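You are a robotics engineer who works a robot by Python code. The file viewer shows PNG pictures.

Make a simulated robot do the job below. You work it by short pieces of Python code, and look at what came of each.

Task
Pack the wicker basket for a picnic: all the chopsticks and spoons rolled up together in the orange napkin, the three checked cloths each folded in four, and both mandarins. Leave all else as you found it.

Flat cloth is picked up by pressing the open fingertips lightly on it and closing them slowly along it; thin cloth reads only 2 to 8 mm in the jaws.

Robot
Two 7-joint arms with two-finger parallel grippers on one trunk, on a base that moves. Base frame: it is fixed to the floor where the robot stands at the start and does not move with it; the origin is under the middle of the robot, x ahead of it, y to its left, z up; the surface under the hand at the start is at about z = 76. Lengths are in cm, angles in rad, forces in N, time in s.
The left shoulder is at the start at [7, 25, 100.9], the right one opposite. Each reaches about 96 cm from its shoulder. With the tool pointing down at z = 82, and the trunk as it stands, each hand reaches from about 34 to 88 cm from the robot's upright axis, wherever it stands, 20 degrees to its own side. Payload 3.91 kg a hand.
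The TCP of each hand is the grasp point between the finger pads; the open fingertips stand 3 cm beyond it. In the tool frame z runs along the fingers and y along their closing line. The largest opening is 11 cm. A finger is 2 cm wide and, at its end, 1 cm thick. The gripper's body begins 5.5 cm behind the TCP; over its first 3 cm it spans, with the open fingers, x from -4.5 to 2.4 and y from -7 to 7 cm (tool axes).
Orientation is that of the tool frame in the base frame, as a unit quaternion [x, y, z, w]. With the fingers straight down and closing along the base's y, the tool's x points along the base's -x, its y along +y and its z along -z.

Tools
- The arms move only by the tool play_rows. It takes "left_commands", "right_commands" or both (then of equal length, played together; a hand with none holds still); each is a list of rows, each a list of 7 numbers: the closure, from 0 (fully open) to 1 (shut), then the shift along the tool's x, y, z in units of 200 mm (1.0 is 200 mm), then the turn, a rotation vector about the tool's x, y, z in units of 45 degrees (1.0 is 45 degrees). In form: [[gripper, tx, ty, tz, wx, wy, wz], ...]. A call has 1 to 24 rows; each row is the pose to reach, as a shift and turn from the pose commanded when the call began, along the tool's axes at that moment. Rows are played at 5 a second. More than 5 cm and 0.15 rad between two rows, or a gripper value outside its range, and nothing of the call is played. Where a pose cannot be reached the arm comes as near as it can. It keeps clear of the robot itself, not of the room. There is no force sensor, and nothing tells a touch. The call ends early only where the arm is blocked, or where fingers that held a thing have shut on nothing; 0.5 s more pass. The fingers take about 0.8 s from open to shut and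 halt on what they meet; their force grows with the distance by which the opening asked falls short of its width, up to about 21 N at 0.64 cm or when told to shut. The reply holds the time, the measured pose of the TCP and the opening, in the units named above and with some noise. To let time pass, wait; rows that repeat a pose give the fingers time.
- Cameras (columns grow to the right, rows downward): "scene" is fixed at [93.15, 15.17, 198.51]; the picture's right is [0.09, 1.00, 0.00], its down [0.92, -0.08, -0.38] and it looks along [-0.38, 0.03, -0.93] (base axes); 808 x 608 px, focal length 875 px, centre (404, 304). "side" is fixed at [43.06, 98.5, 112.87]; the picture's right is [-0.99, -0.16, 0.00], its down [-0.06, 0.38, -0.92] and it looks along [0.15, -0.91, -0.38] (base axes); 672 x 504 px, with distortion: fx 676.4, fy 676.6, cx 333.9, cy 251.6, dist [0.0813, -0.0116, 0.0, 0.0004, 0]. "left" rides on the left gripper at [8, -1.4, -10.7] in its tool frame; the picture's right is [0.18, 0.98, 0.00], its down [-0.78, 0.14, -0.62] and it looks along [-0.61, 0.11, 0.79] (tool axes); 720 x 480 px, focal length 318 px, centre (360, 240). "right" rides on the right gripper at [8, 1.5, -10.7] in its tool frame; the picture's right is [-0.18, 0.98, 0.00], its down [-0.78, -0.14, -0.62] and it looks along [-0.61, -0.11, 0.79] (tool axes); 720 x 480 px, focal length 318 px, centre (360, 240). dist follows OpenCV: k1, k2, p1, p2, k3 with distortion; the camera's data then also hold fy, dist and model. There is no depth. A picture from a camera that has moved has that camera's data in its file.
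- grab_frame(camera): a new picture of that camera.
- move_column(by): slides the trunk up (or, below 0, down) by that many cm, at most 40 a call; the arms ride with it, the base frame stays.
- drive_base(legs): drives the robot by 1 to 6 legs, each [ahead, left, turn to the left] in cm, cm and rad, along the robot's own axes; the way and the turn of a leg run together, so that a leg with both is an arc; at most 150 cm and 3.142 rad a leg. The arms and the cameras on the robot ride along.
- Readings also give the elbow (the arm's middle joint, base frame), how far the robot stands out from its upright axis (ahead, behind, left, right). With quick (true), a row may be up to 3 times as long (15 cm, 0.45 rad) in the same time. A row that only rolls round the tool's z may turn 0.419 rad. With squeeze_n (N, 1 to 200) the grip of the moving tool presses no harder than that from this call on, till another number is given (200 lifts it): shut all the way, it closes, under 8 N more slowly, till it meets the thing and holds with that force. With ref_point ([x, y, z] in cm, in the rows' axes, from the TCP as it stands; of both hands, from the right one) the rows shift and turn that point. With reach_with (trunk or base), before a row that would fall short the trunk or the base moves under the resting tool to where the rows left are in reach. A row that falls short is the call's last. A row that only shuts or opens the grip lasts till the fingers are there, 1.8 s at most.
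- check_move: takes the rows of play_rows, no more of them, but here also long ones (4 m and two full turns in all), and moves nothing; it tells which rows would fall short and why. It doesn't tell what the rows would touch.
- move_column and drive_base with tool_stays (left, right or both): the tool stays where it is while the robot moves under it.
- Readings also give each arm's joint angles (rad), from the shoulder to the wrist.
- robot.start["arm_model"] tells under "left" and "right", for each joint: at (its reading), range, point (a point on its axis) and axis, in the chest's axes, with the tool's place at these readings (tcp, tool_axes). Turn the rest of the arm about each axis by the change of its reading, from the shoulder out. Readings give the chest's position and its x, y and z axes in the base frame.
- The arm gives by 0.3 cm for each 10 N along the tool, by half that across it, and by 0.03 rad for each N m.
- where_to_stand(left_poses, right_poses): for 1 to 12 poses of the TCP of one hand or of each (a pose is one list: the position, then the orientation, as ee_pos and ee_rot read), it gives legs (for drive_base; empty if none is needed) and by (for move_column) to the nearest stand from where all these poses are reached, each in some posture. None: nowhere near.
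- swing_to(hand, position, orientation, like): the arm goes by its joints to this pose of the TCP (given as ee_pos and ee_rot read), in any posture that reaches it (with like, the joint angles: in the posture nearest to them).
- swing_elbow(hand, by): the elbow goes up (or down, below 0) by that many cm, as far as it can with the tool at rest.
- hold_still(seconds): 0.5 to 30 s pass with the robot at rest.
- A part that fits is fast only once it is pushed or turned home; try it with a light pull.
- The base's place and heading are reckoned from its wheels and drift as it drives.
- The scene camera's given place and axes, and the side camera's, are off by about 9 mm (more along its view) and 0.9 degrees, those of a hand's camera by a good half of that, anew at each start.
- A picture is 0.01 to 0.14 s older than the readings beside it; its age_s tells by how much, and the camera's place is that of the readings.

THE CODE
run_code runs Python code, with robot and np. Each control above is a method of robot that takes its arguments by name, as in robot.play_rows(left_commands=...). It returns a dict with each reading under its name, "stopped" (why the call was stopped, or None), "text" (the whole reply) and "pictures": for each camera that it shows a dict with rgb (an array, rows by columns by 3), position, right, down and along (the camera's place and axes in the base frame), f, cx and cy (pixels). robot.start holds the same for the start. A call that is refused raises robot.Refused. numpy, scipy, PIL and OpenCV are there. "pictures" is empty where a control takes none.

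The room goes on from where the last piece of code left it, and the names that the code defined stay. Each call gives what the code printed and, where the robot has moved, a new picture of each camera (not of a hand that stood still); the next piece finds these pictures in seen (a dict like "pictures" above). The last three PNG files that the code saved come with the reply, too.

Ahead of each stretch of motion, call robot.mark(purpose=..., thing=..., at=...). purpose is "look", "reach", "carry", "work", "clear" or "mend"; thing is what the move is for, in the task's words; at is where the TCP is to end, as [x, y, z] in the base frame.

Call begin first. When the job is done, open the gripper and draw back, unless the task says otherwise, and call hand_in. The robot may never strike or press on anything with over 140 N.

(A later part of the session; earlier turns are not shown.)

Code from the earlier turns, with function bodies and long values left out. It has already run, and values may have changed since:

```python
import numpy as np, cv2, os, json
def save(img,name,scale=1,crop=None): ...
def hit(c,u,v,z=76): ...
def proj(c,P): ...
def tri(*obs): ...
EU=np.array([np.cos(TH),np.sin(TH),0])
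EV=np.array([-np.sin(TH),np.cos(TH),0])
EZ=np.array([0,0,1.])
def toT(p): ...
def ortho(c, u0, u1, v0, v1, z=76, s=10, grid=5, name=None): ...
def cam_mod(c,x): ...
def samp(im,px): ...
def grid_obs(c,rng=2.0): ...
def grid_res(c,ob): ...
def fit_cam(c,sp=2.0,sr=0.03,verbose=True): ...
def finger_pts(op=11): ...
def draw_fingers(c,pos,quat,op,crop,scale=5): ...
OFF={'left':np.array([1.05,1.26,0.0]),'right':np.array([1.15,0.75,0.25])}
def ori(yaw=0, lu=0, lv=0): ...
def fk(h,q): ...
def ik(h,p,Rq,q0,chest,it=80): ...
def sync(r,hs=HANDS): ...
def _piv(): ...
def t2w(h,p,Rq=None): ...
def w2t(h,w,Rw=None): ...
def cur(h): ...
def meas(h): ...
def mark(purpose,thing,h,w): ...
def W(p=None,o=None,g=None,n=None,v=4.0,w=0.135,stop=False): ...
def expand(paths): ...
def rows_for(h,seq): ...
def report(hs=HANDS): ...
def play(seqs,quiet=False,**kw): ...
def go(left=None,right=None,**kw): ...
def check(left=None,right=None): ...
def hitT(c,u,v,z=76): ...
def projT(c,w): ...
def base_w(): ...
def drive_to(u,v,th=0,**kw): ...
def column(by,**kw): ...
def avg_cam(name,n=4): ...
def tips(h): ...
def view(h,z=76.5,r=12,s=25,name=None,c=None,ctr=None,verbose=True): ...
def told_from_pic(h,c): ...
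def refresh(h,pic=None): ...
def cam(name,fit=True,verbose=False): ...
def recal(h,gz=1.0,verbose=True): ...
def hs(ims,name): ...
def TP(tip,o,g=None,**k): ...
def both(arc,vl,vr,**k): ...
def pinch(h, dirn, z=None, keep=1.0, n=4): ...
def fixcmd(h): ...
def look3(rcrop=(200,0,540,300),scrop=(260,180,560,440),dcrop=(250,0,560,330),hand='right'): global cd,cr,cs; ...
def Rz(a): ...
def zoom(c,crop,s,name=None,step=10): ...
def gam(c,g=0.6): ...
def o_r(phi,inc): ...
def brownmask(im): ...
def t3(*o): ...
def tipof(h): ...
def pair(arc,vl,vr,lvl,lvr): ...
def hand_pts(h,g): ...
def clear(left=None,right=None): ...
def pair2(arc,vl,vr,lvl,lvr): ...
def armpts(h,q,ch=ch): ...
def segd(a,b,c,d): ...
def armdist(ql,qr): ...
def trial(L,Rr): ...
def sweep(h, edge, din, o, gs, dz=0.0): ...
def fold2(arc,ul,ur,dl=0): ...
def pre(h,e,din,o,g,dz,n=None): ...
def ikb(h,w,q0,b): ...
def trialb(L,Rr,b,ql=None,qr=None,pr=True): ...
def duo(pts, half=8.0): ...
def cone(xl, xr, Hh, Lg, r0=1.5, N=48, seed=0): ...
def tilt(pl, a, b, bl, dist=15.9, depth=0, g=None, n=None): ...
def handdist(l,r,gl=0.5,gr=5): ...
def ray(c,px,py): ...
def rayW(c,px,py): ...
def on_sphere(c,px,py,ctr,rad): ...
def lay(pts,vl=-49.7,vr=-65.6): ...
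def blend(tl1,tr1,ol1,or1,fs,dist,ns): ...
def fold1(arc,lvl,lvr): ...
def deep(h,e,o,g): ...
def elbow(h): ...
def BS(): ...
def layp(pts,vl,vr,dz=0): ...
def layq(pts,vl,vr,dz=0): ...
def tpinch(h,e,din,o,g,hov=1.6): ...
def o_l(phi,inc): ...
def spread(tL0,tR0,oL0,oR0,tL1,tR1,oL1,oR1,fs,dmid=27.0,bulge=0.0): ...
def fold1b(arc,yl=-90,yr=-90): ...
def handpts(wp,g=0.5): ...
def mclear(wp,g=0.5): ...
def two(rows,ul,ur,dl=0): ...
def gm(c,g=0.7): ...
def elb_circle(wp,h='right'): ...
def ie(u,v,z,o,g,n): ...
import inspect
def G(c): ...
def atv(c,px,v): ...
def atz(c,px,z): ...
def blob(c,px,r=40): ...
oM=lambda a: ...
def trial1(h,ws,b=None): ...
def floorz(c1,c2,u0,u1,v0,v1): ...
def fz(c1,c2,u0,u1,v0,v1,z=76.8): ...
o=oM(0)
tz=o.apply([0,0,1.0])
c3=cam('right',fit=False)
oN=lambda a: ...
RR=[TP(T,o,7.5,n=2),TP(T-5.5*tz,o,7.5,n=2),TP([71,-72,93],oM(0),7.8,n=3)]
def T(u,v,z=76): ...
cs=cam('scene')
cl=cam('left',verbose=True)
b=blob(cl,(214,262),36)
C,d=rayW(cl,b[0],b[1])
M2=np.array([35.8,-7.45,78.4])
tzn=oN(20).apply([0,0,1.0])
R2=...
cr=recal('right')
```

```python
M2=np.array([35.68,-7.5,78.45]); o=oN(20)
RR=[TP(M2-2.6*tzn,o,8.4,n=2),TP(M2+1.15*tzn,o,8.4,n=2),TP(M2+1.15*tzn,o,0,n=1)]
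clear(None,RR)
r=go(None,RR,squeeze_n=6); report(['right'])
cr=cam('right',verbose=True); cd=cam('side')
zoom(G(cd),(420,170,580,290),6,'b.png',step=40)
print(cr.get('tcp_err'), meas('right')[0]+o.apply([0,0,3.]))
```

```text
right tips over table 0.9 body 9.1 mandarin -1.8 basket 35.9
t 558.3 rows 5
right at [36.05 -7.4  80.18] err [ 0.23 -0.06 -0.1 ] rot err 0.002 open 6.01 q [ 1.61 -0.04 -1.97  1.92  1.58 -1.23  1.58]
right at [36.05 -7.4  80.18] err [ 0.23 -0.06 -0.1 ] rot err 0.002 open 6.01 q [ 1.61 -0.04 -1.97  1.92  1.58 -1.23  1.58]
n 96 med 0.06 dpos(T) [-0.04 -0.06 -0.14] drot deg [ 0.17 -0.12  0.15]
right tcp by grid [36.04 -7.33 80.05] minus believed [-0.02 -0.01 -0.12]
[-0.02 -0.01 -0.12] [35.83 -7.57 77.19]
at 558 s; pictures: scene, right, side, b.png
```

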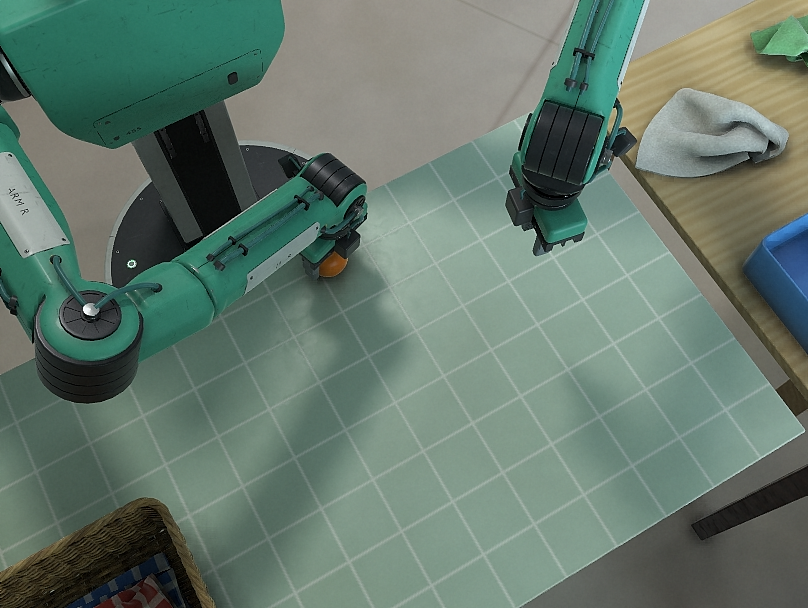

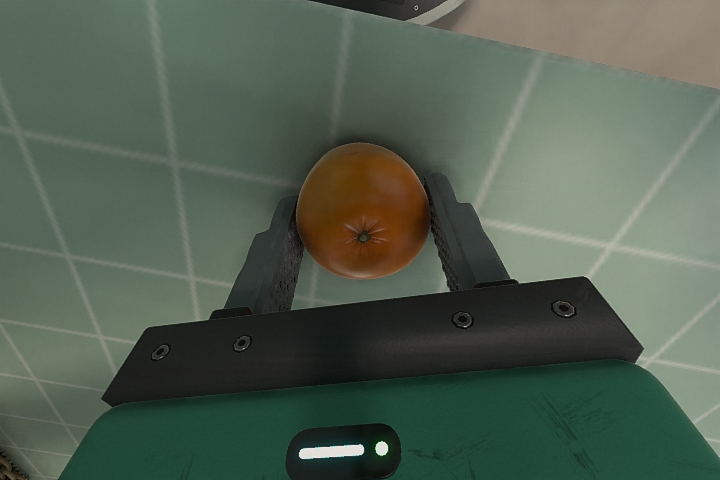

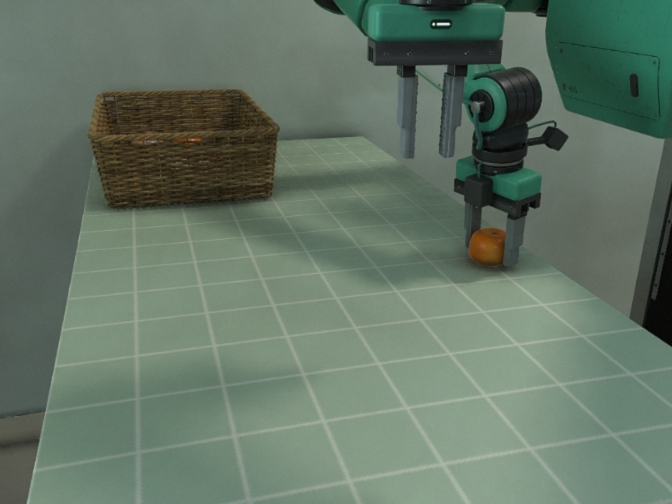

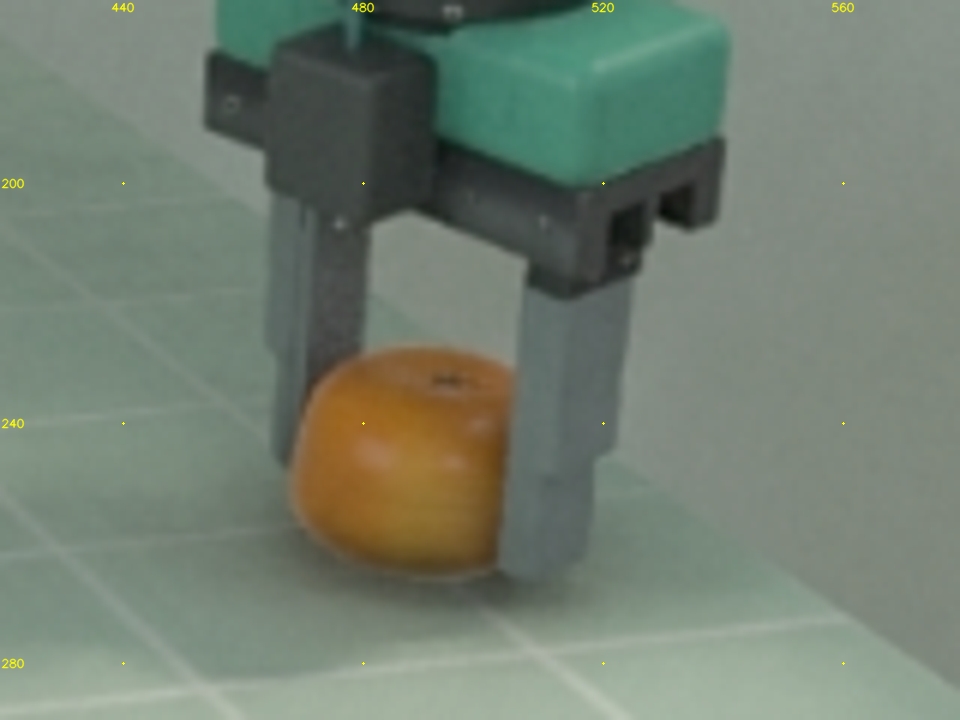

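```python
OFF['right']=OFF['right']-np.array([-0.47,0.78,0.1])
RR=[TP([36.6,-8.8,81],oN(20),0,n=2),TP([39.5,-14,88.5],oN(19),0,n=3),TP([46,-27,94],oN(15),0,n=4),TP([58,-54,96],oN(6),0,n=7),TP([64.6,-72,93.5],oN(1),0,n=5),TP([65.7,-76.8,87.5],oN(0),0,n=3),TP([65.7,-77.1,83.0],oN(0),0,n=2)]
fin=TP([65.7,-77.2,78.27],oN(0),0)
trial1('right',RR+[fin]); clear(None,RR)
P=fin['p']+fin['o'].apply(hand_pts('right',7.5)); print(P[[4,6,16,17,18,19,20,21]].round(1))
mark('carry','mandarin','right',fin['p'])
r=go(None,RR); report(['right'])
cr=cam('right',fit=False); cd=cam('side')
save(G(cr)['rgb'],'a.png',1.5)
ortho(G(cr),52,85,-90,-60,z=77.2,s=24,grid=5,name='b.png'); zoom(G(cd),(160,20,320,160),6,'c.png',step=40)
```

```text
[37. -9. 84.] e 0.0 q [ 1.52  0.03 -1.79  1.94  1.55 -1.43  1.56] elb [ 49. -42. 110.]
   [ 40. -14.  91.] e 0.0 q [ 1.7   0.18 -1.75  2.03  1.73 -1.43  1.48] elb [ 49. -48. 118.]
   [ 46. -27.  97.] e 0.0 q [ 1.81  0.55 -1.75  2.08  1.81 -1.51  1.23] elb [ 43. -62. 121.]
   [ 58. -54.  99.] e 0.0 q [ 1.81  1.03 -1.75  1.76  1.71 -1.69  0.62] elb [ 31. -76. 117.]
   [ 65. -72.  96.] e 0.0 q [ 1.69  1.07 -1.68  1.28  1.59 -1.7   0.19] elb [ 30. -77. 115.]
   [ 66. -77.  90.] e 0.0 q [ 1.53  1.05 -1.59  1.12  1.53 -1.62  0.07] elb [ 31. -76. 112.]
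   [ 66. -77.  86.] e 0.0 q [ 1.41  1.04 -1.53  1.09  1.49 -1.56  0.05] elb [ 31. -76. 109.]
   [ 66. -77.  81.] e 0.0 q [ 1.3   1.01 -1.47  1.05  1.46 -1.5   0.04] elb [ 32. -75. 107.]
right tips over table 2.9 body 10.9 mandarin -1.8 basket 3.2
[[ 64.2 -70.   86.6]
 [ 64.2 -83.5  87.3]
 [ 57.8 -73.2  92. ]
 [ 57.8 -76.8  92.2]
 [ 56.1 -73.1  94.8]
 [ 56.1 -76.7  95. ]
 [ 60.4 -73.1  93.5]
 [ 60.4 -76.7  93.7]]
t 565.9 rows 27
right at [ 66.23 -76.94  85.83] err [ 0.22  0.   -0.15] rot err 0.001 open 5.94 q [ 1.67  1.02 -1.98  1.1   1.72 -1.41  0.05]
right at [ 66.23 -76.94  85.83] err [ 0.22  0.   -0.15] rot err 0.001 open 5.94 q [ 1.67  1.02 -1.98  1.1   1.72 -1.41  0.05]
at 566 s; pictures: scene, right, side, a.png, b.png, c.png
```

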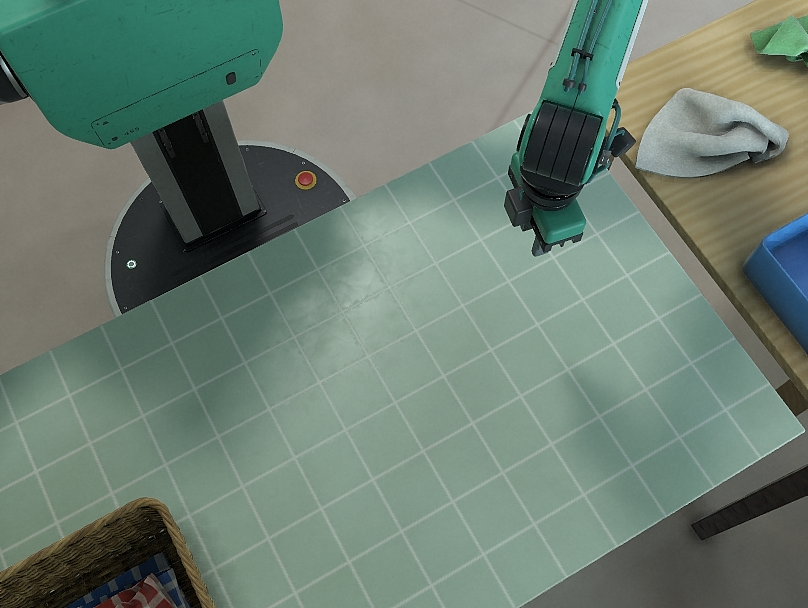

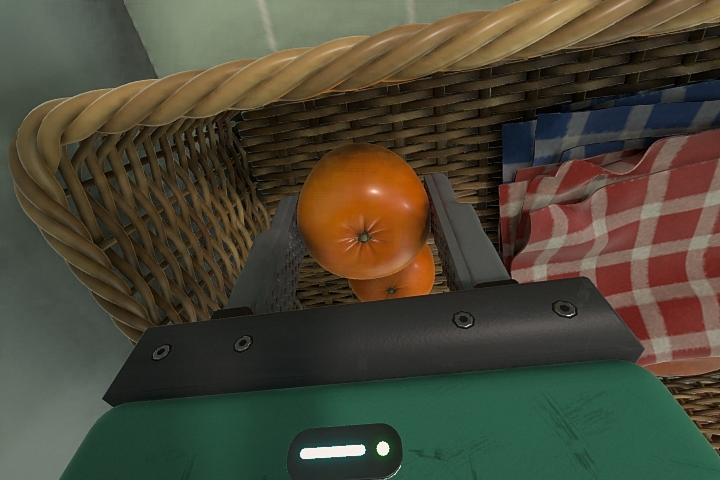

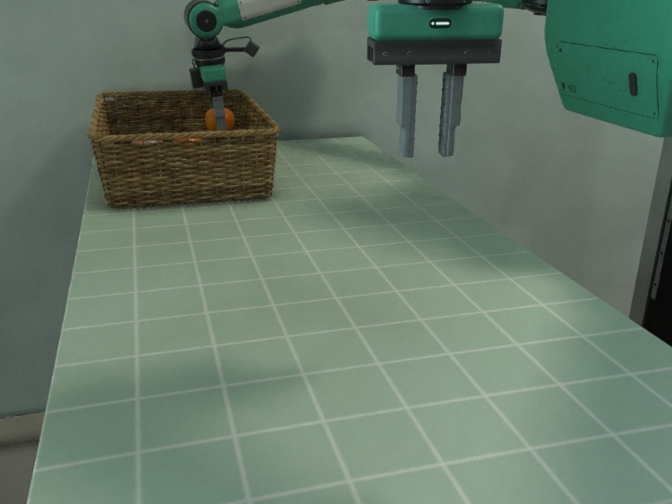

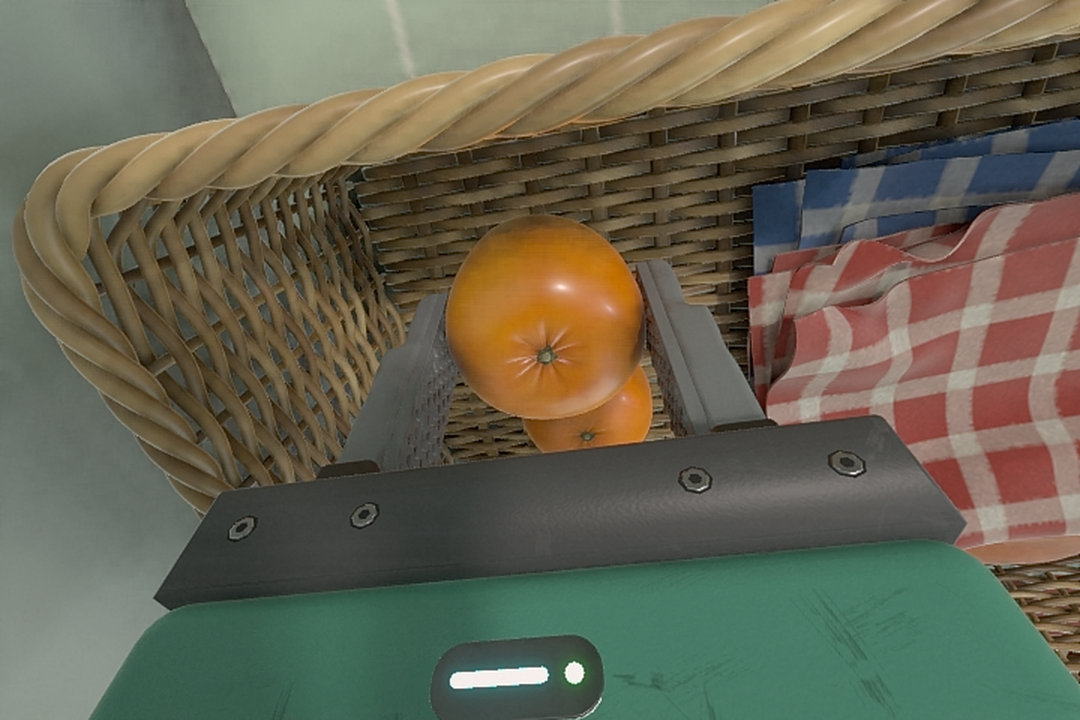

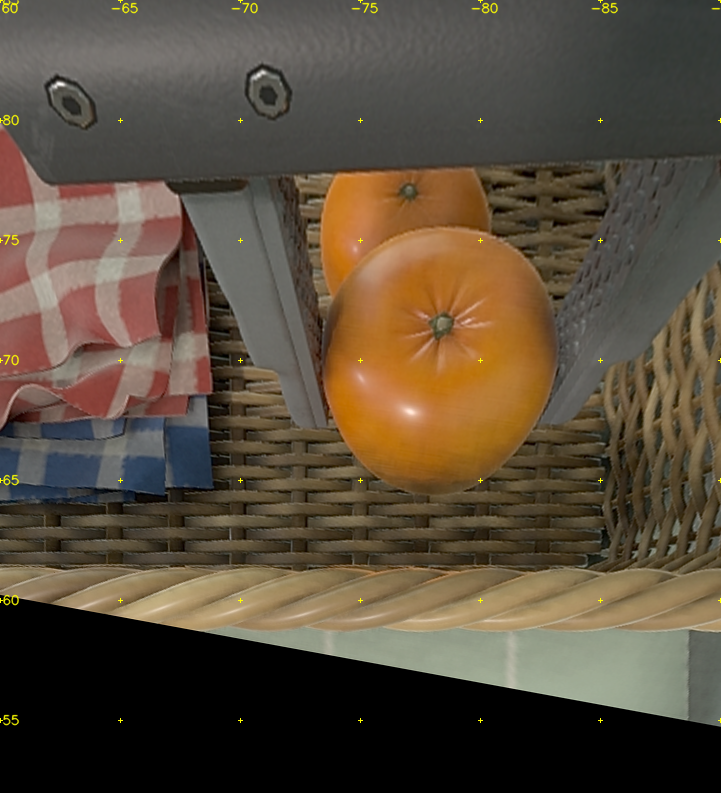

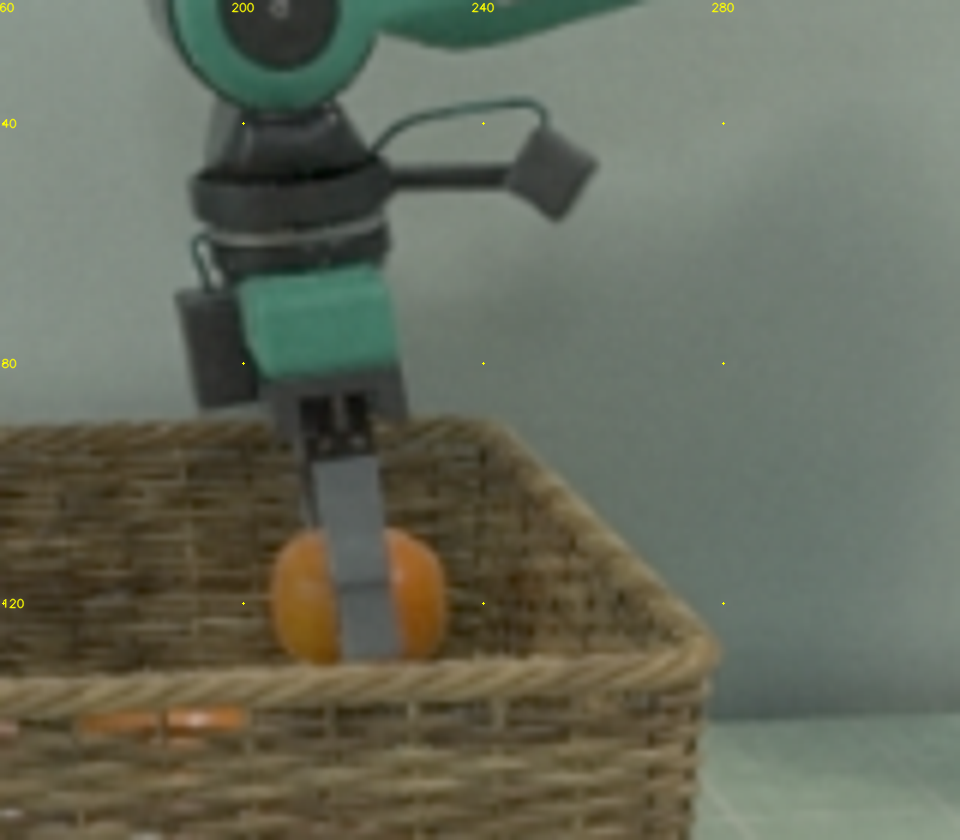

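```python
o=oN(0); tzz=o.apply([0,0,1.0]); Ts=np.array([65.55,-77.2,78.3])
r=go(None,[TP(Ts+[0,0,1.2],o,0,n=2),TP(Ts,o,0,n=2)]); report(['right'])
RR=[TP(Ts,o,7.6,n=2),TP(Ts-6*tzz,o,7.6,n=2),TP([66,-74,93],oN(0),9,n=3),TP([64,-66,102],ori(0,0,0),11,n=4)]
mark('clear','mandarin','right',RR[-1]['p'])
r=go(None,RR); report(['right'])
cr=cam('right',verbose=True); cd=cam('side'); cs=cam('scene')
save(G(cr)['rgb'],'a.png',2)
ortho(G(cr),55,92,-90,-42,z=79.5,s=22,grid=5,name='b.png')
```

```text
t 567.0 rows 4
right at [ 66.12 -77.04  81.16] err [ 0.25  0.   -0.12] rot err 0.001 open 5.94 q [ 1.58  1.   -1.97  1.06  1.72 -1.34  0.04]
right at [ 66.12 -77.04  81.16] err [ 0.25  0.   -0.12] rot err 0.001 open 5.94 q [ 1.58  1.   -1.97  1.06  1.72 -1.34  0.04]
t 569.9 rows 11
right at [ 64.24 -65.92 104.92] err [ 0.24  0.08 -0.08] rot err 0.005 open 10.99 q [ 2.    1.07 -1.89  1.44  1.76 -1.66  0.35]
right at [ 64.24 -65.92 104.92] err [ 0.24  0.08 -0.08] rot err 0.005 open 10.99 q [ 2.    1.07 -1.89  1.44  1.76 -1.66  0.35]
n 36 med 0.04 dpos(T) [-0.12 -0.65  0.43] drot deg [-0.74  0.15 -0.15]
right tcp by grid [ 64.1  -66.73 105.36] minus believed [-0.15 -0.82  0.42]
at 570 s; pictures: scene, right, side, a.png, b.png
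```

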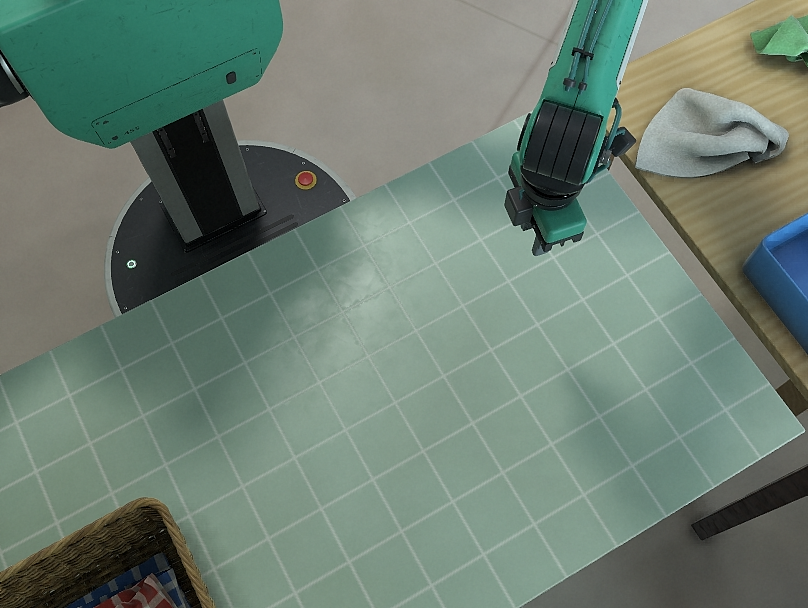

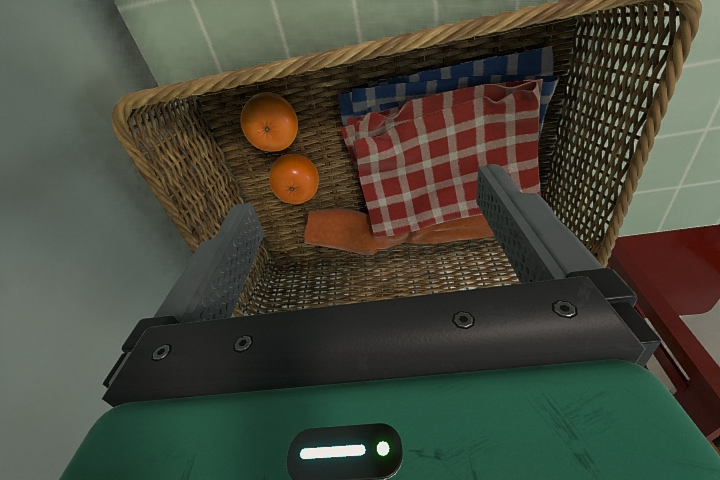

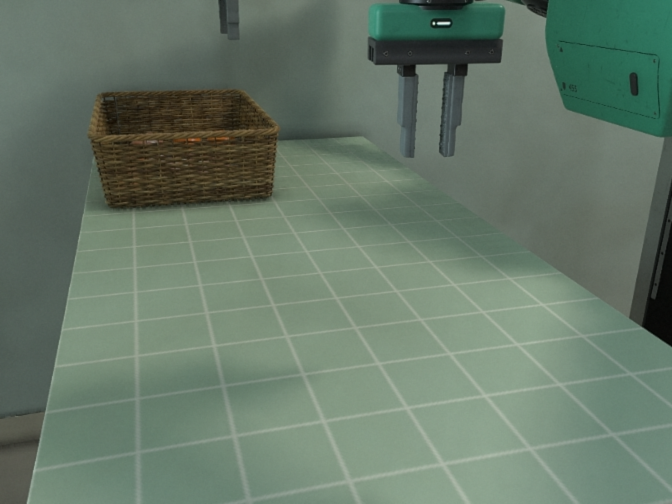

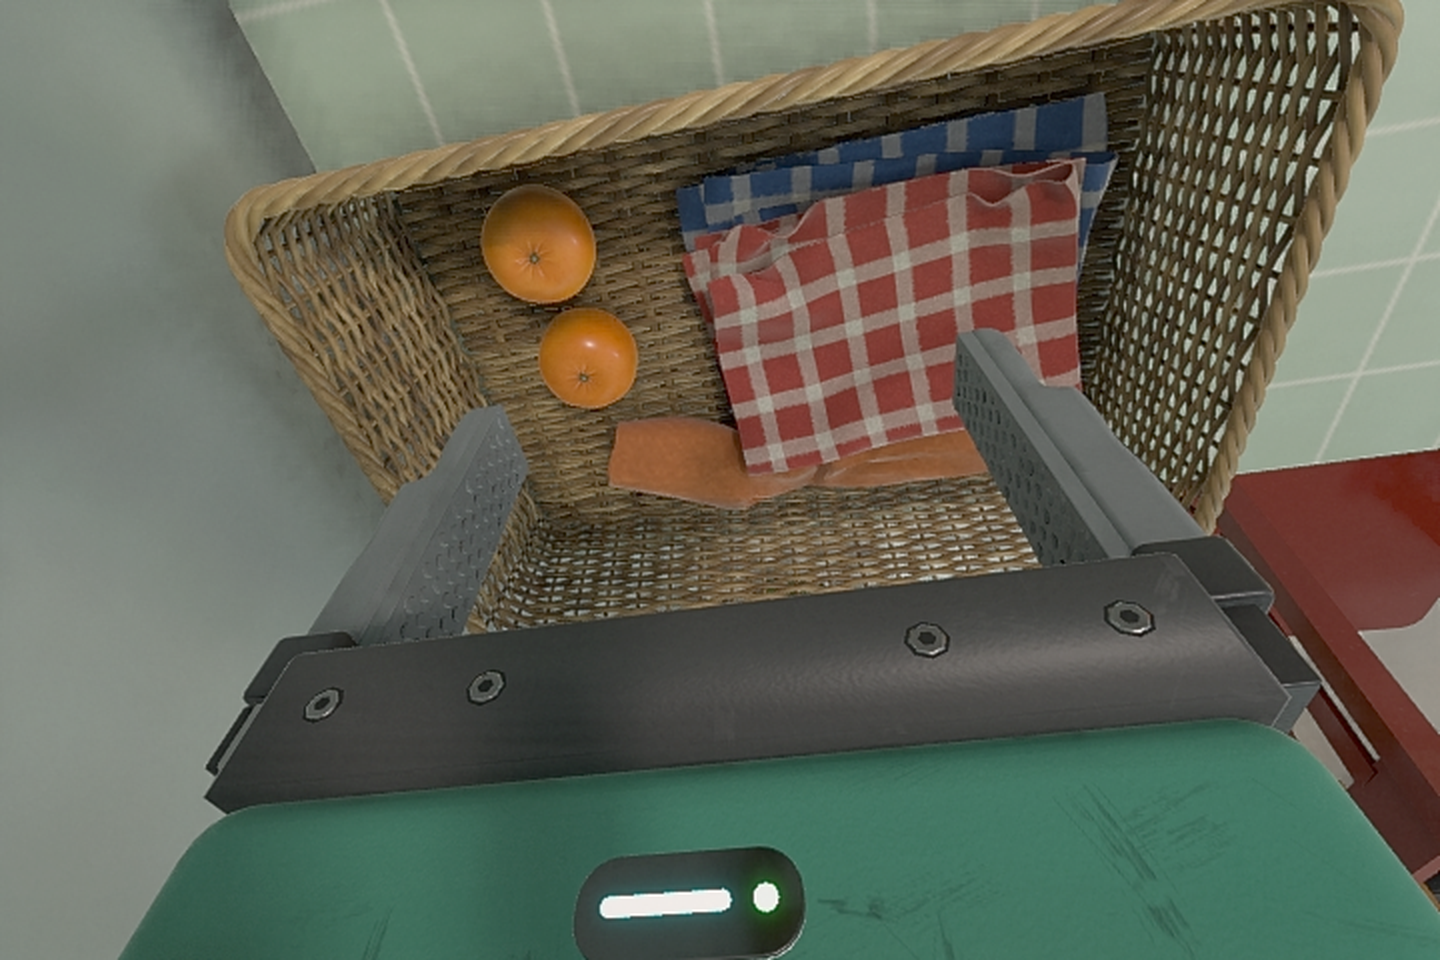

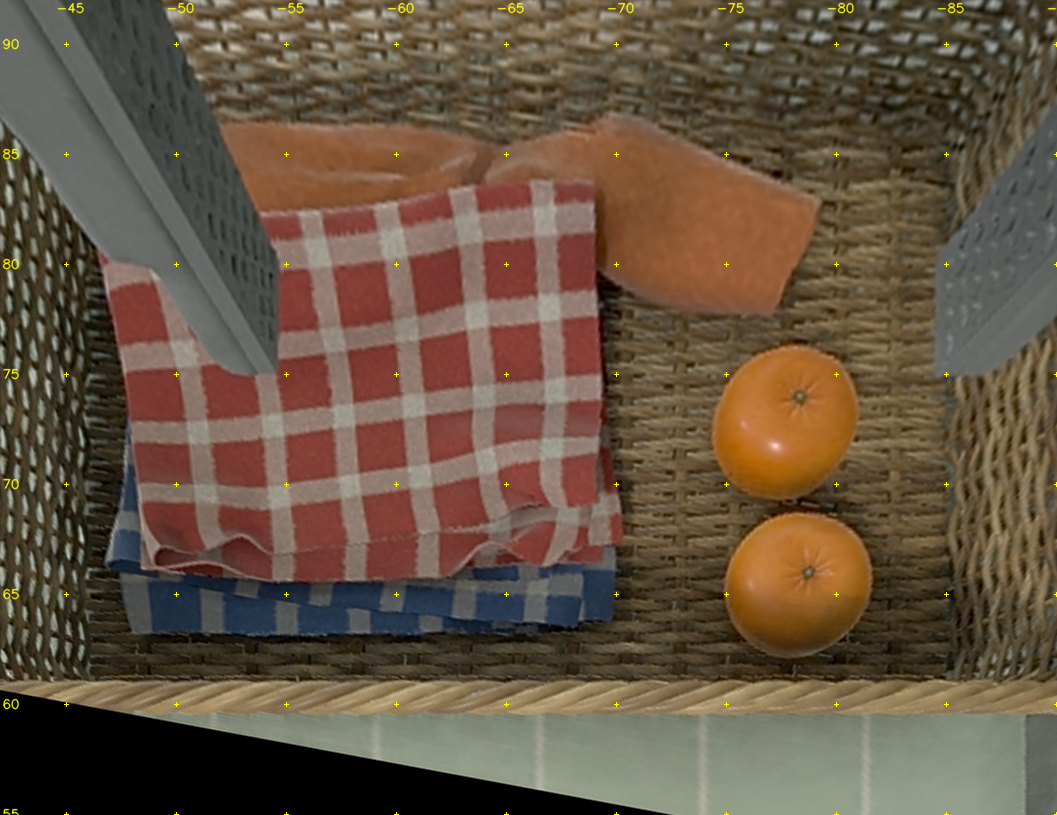

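```python
s0=robot.start['pictures']
hs([s0['scene']['rgb'],cs['rgb']],'a.png'); hs([s0['side']['rgb'],cd['rgb']],'b.png')
cl=cam('left',fit=False); save(G(cl)['rgb'],'c.png',1.2)
```

```text
at 570 s; pictures: a.png, b.png, c.png
```

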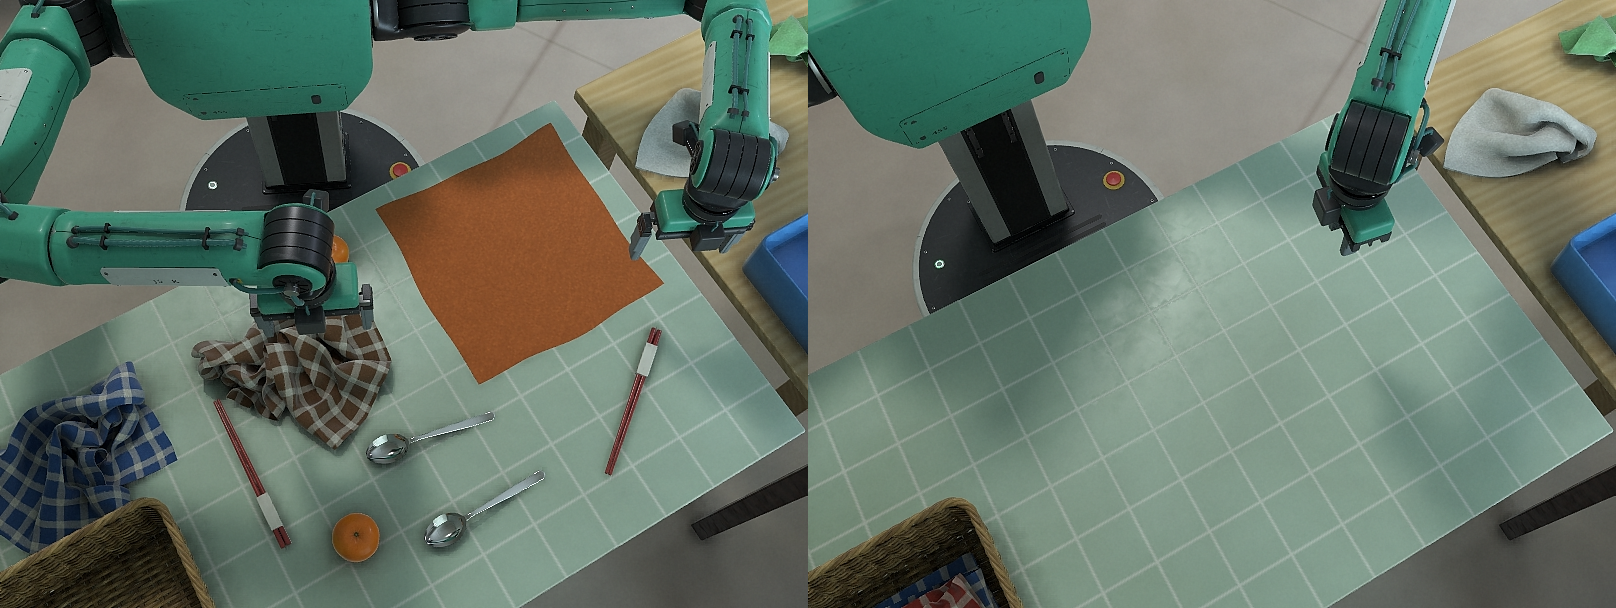

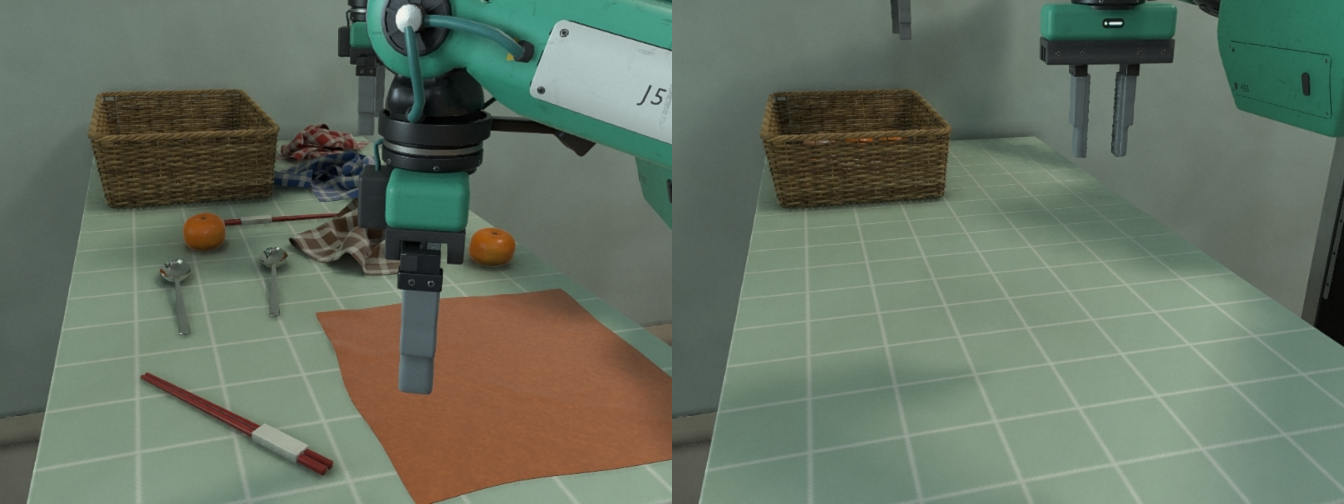

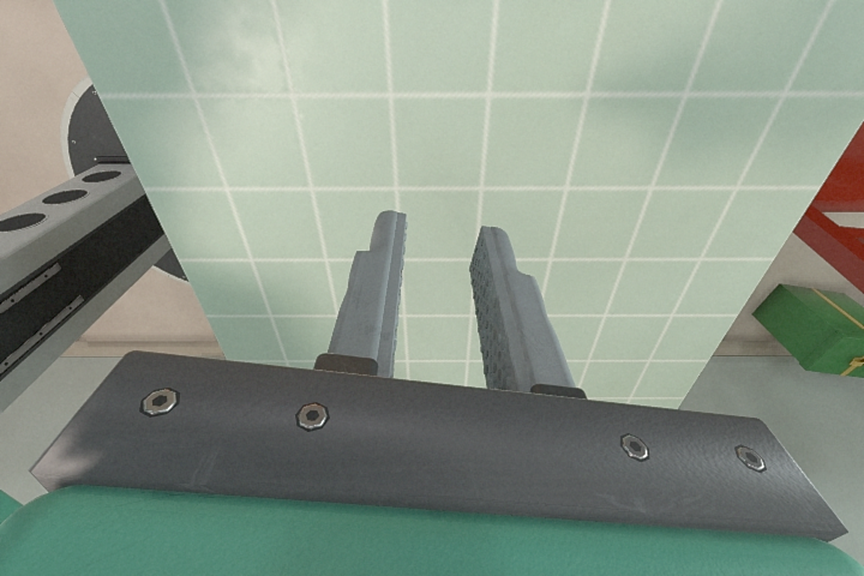

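Request:
hand_in()

```text
Handed in.
```

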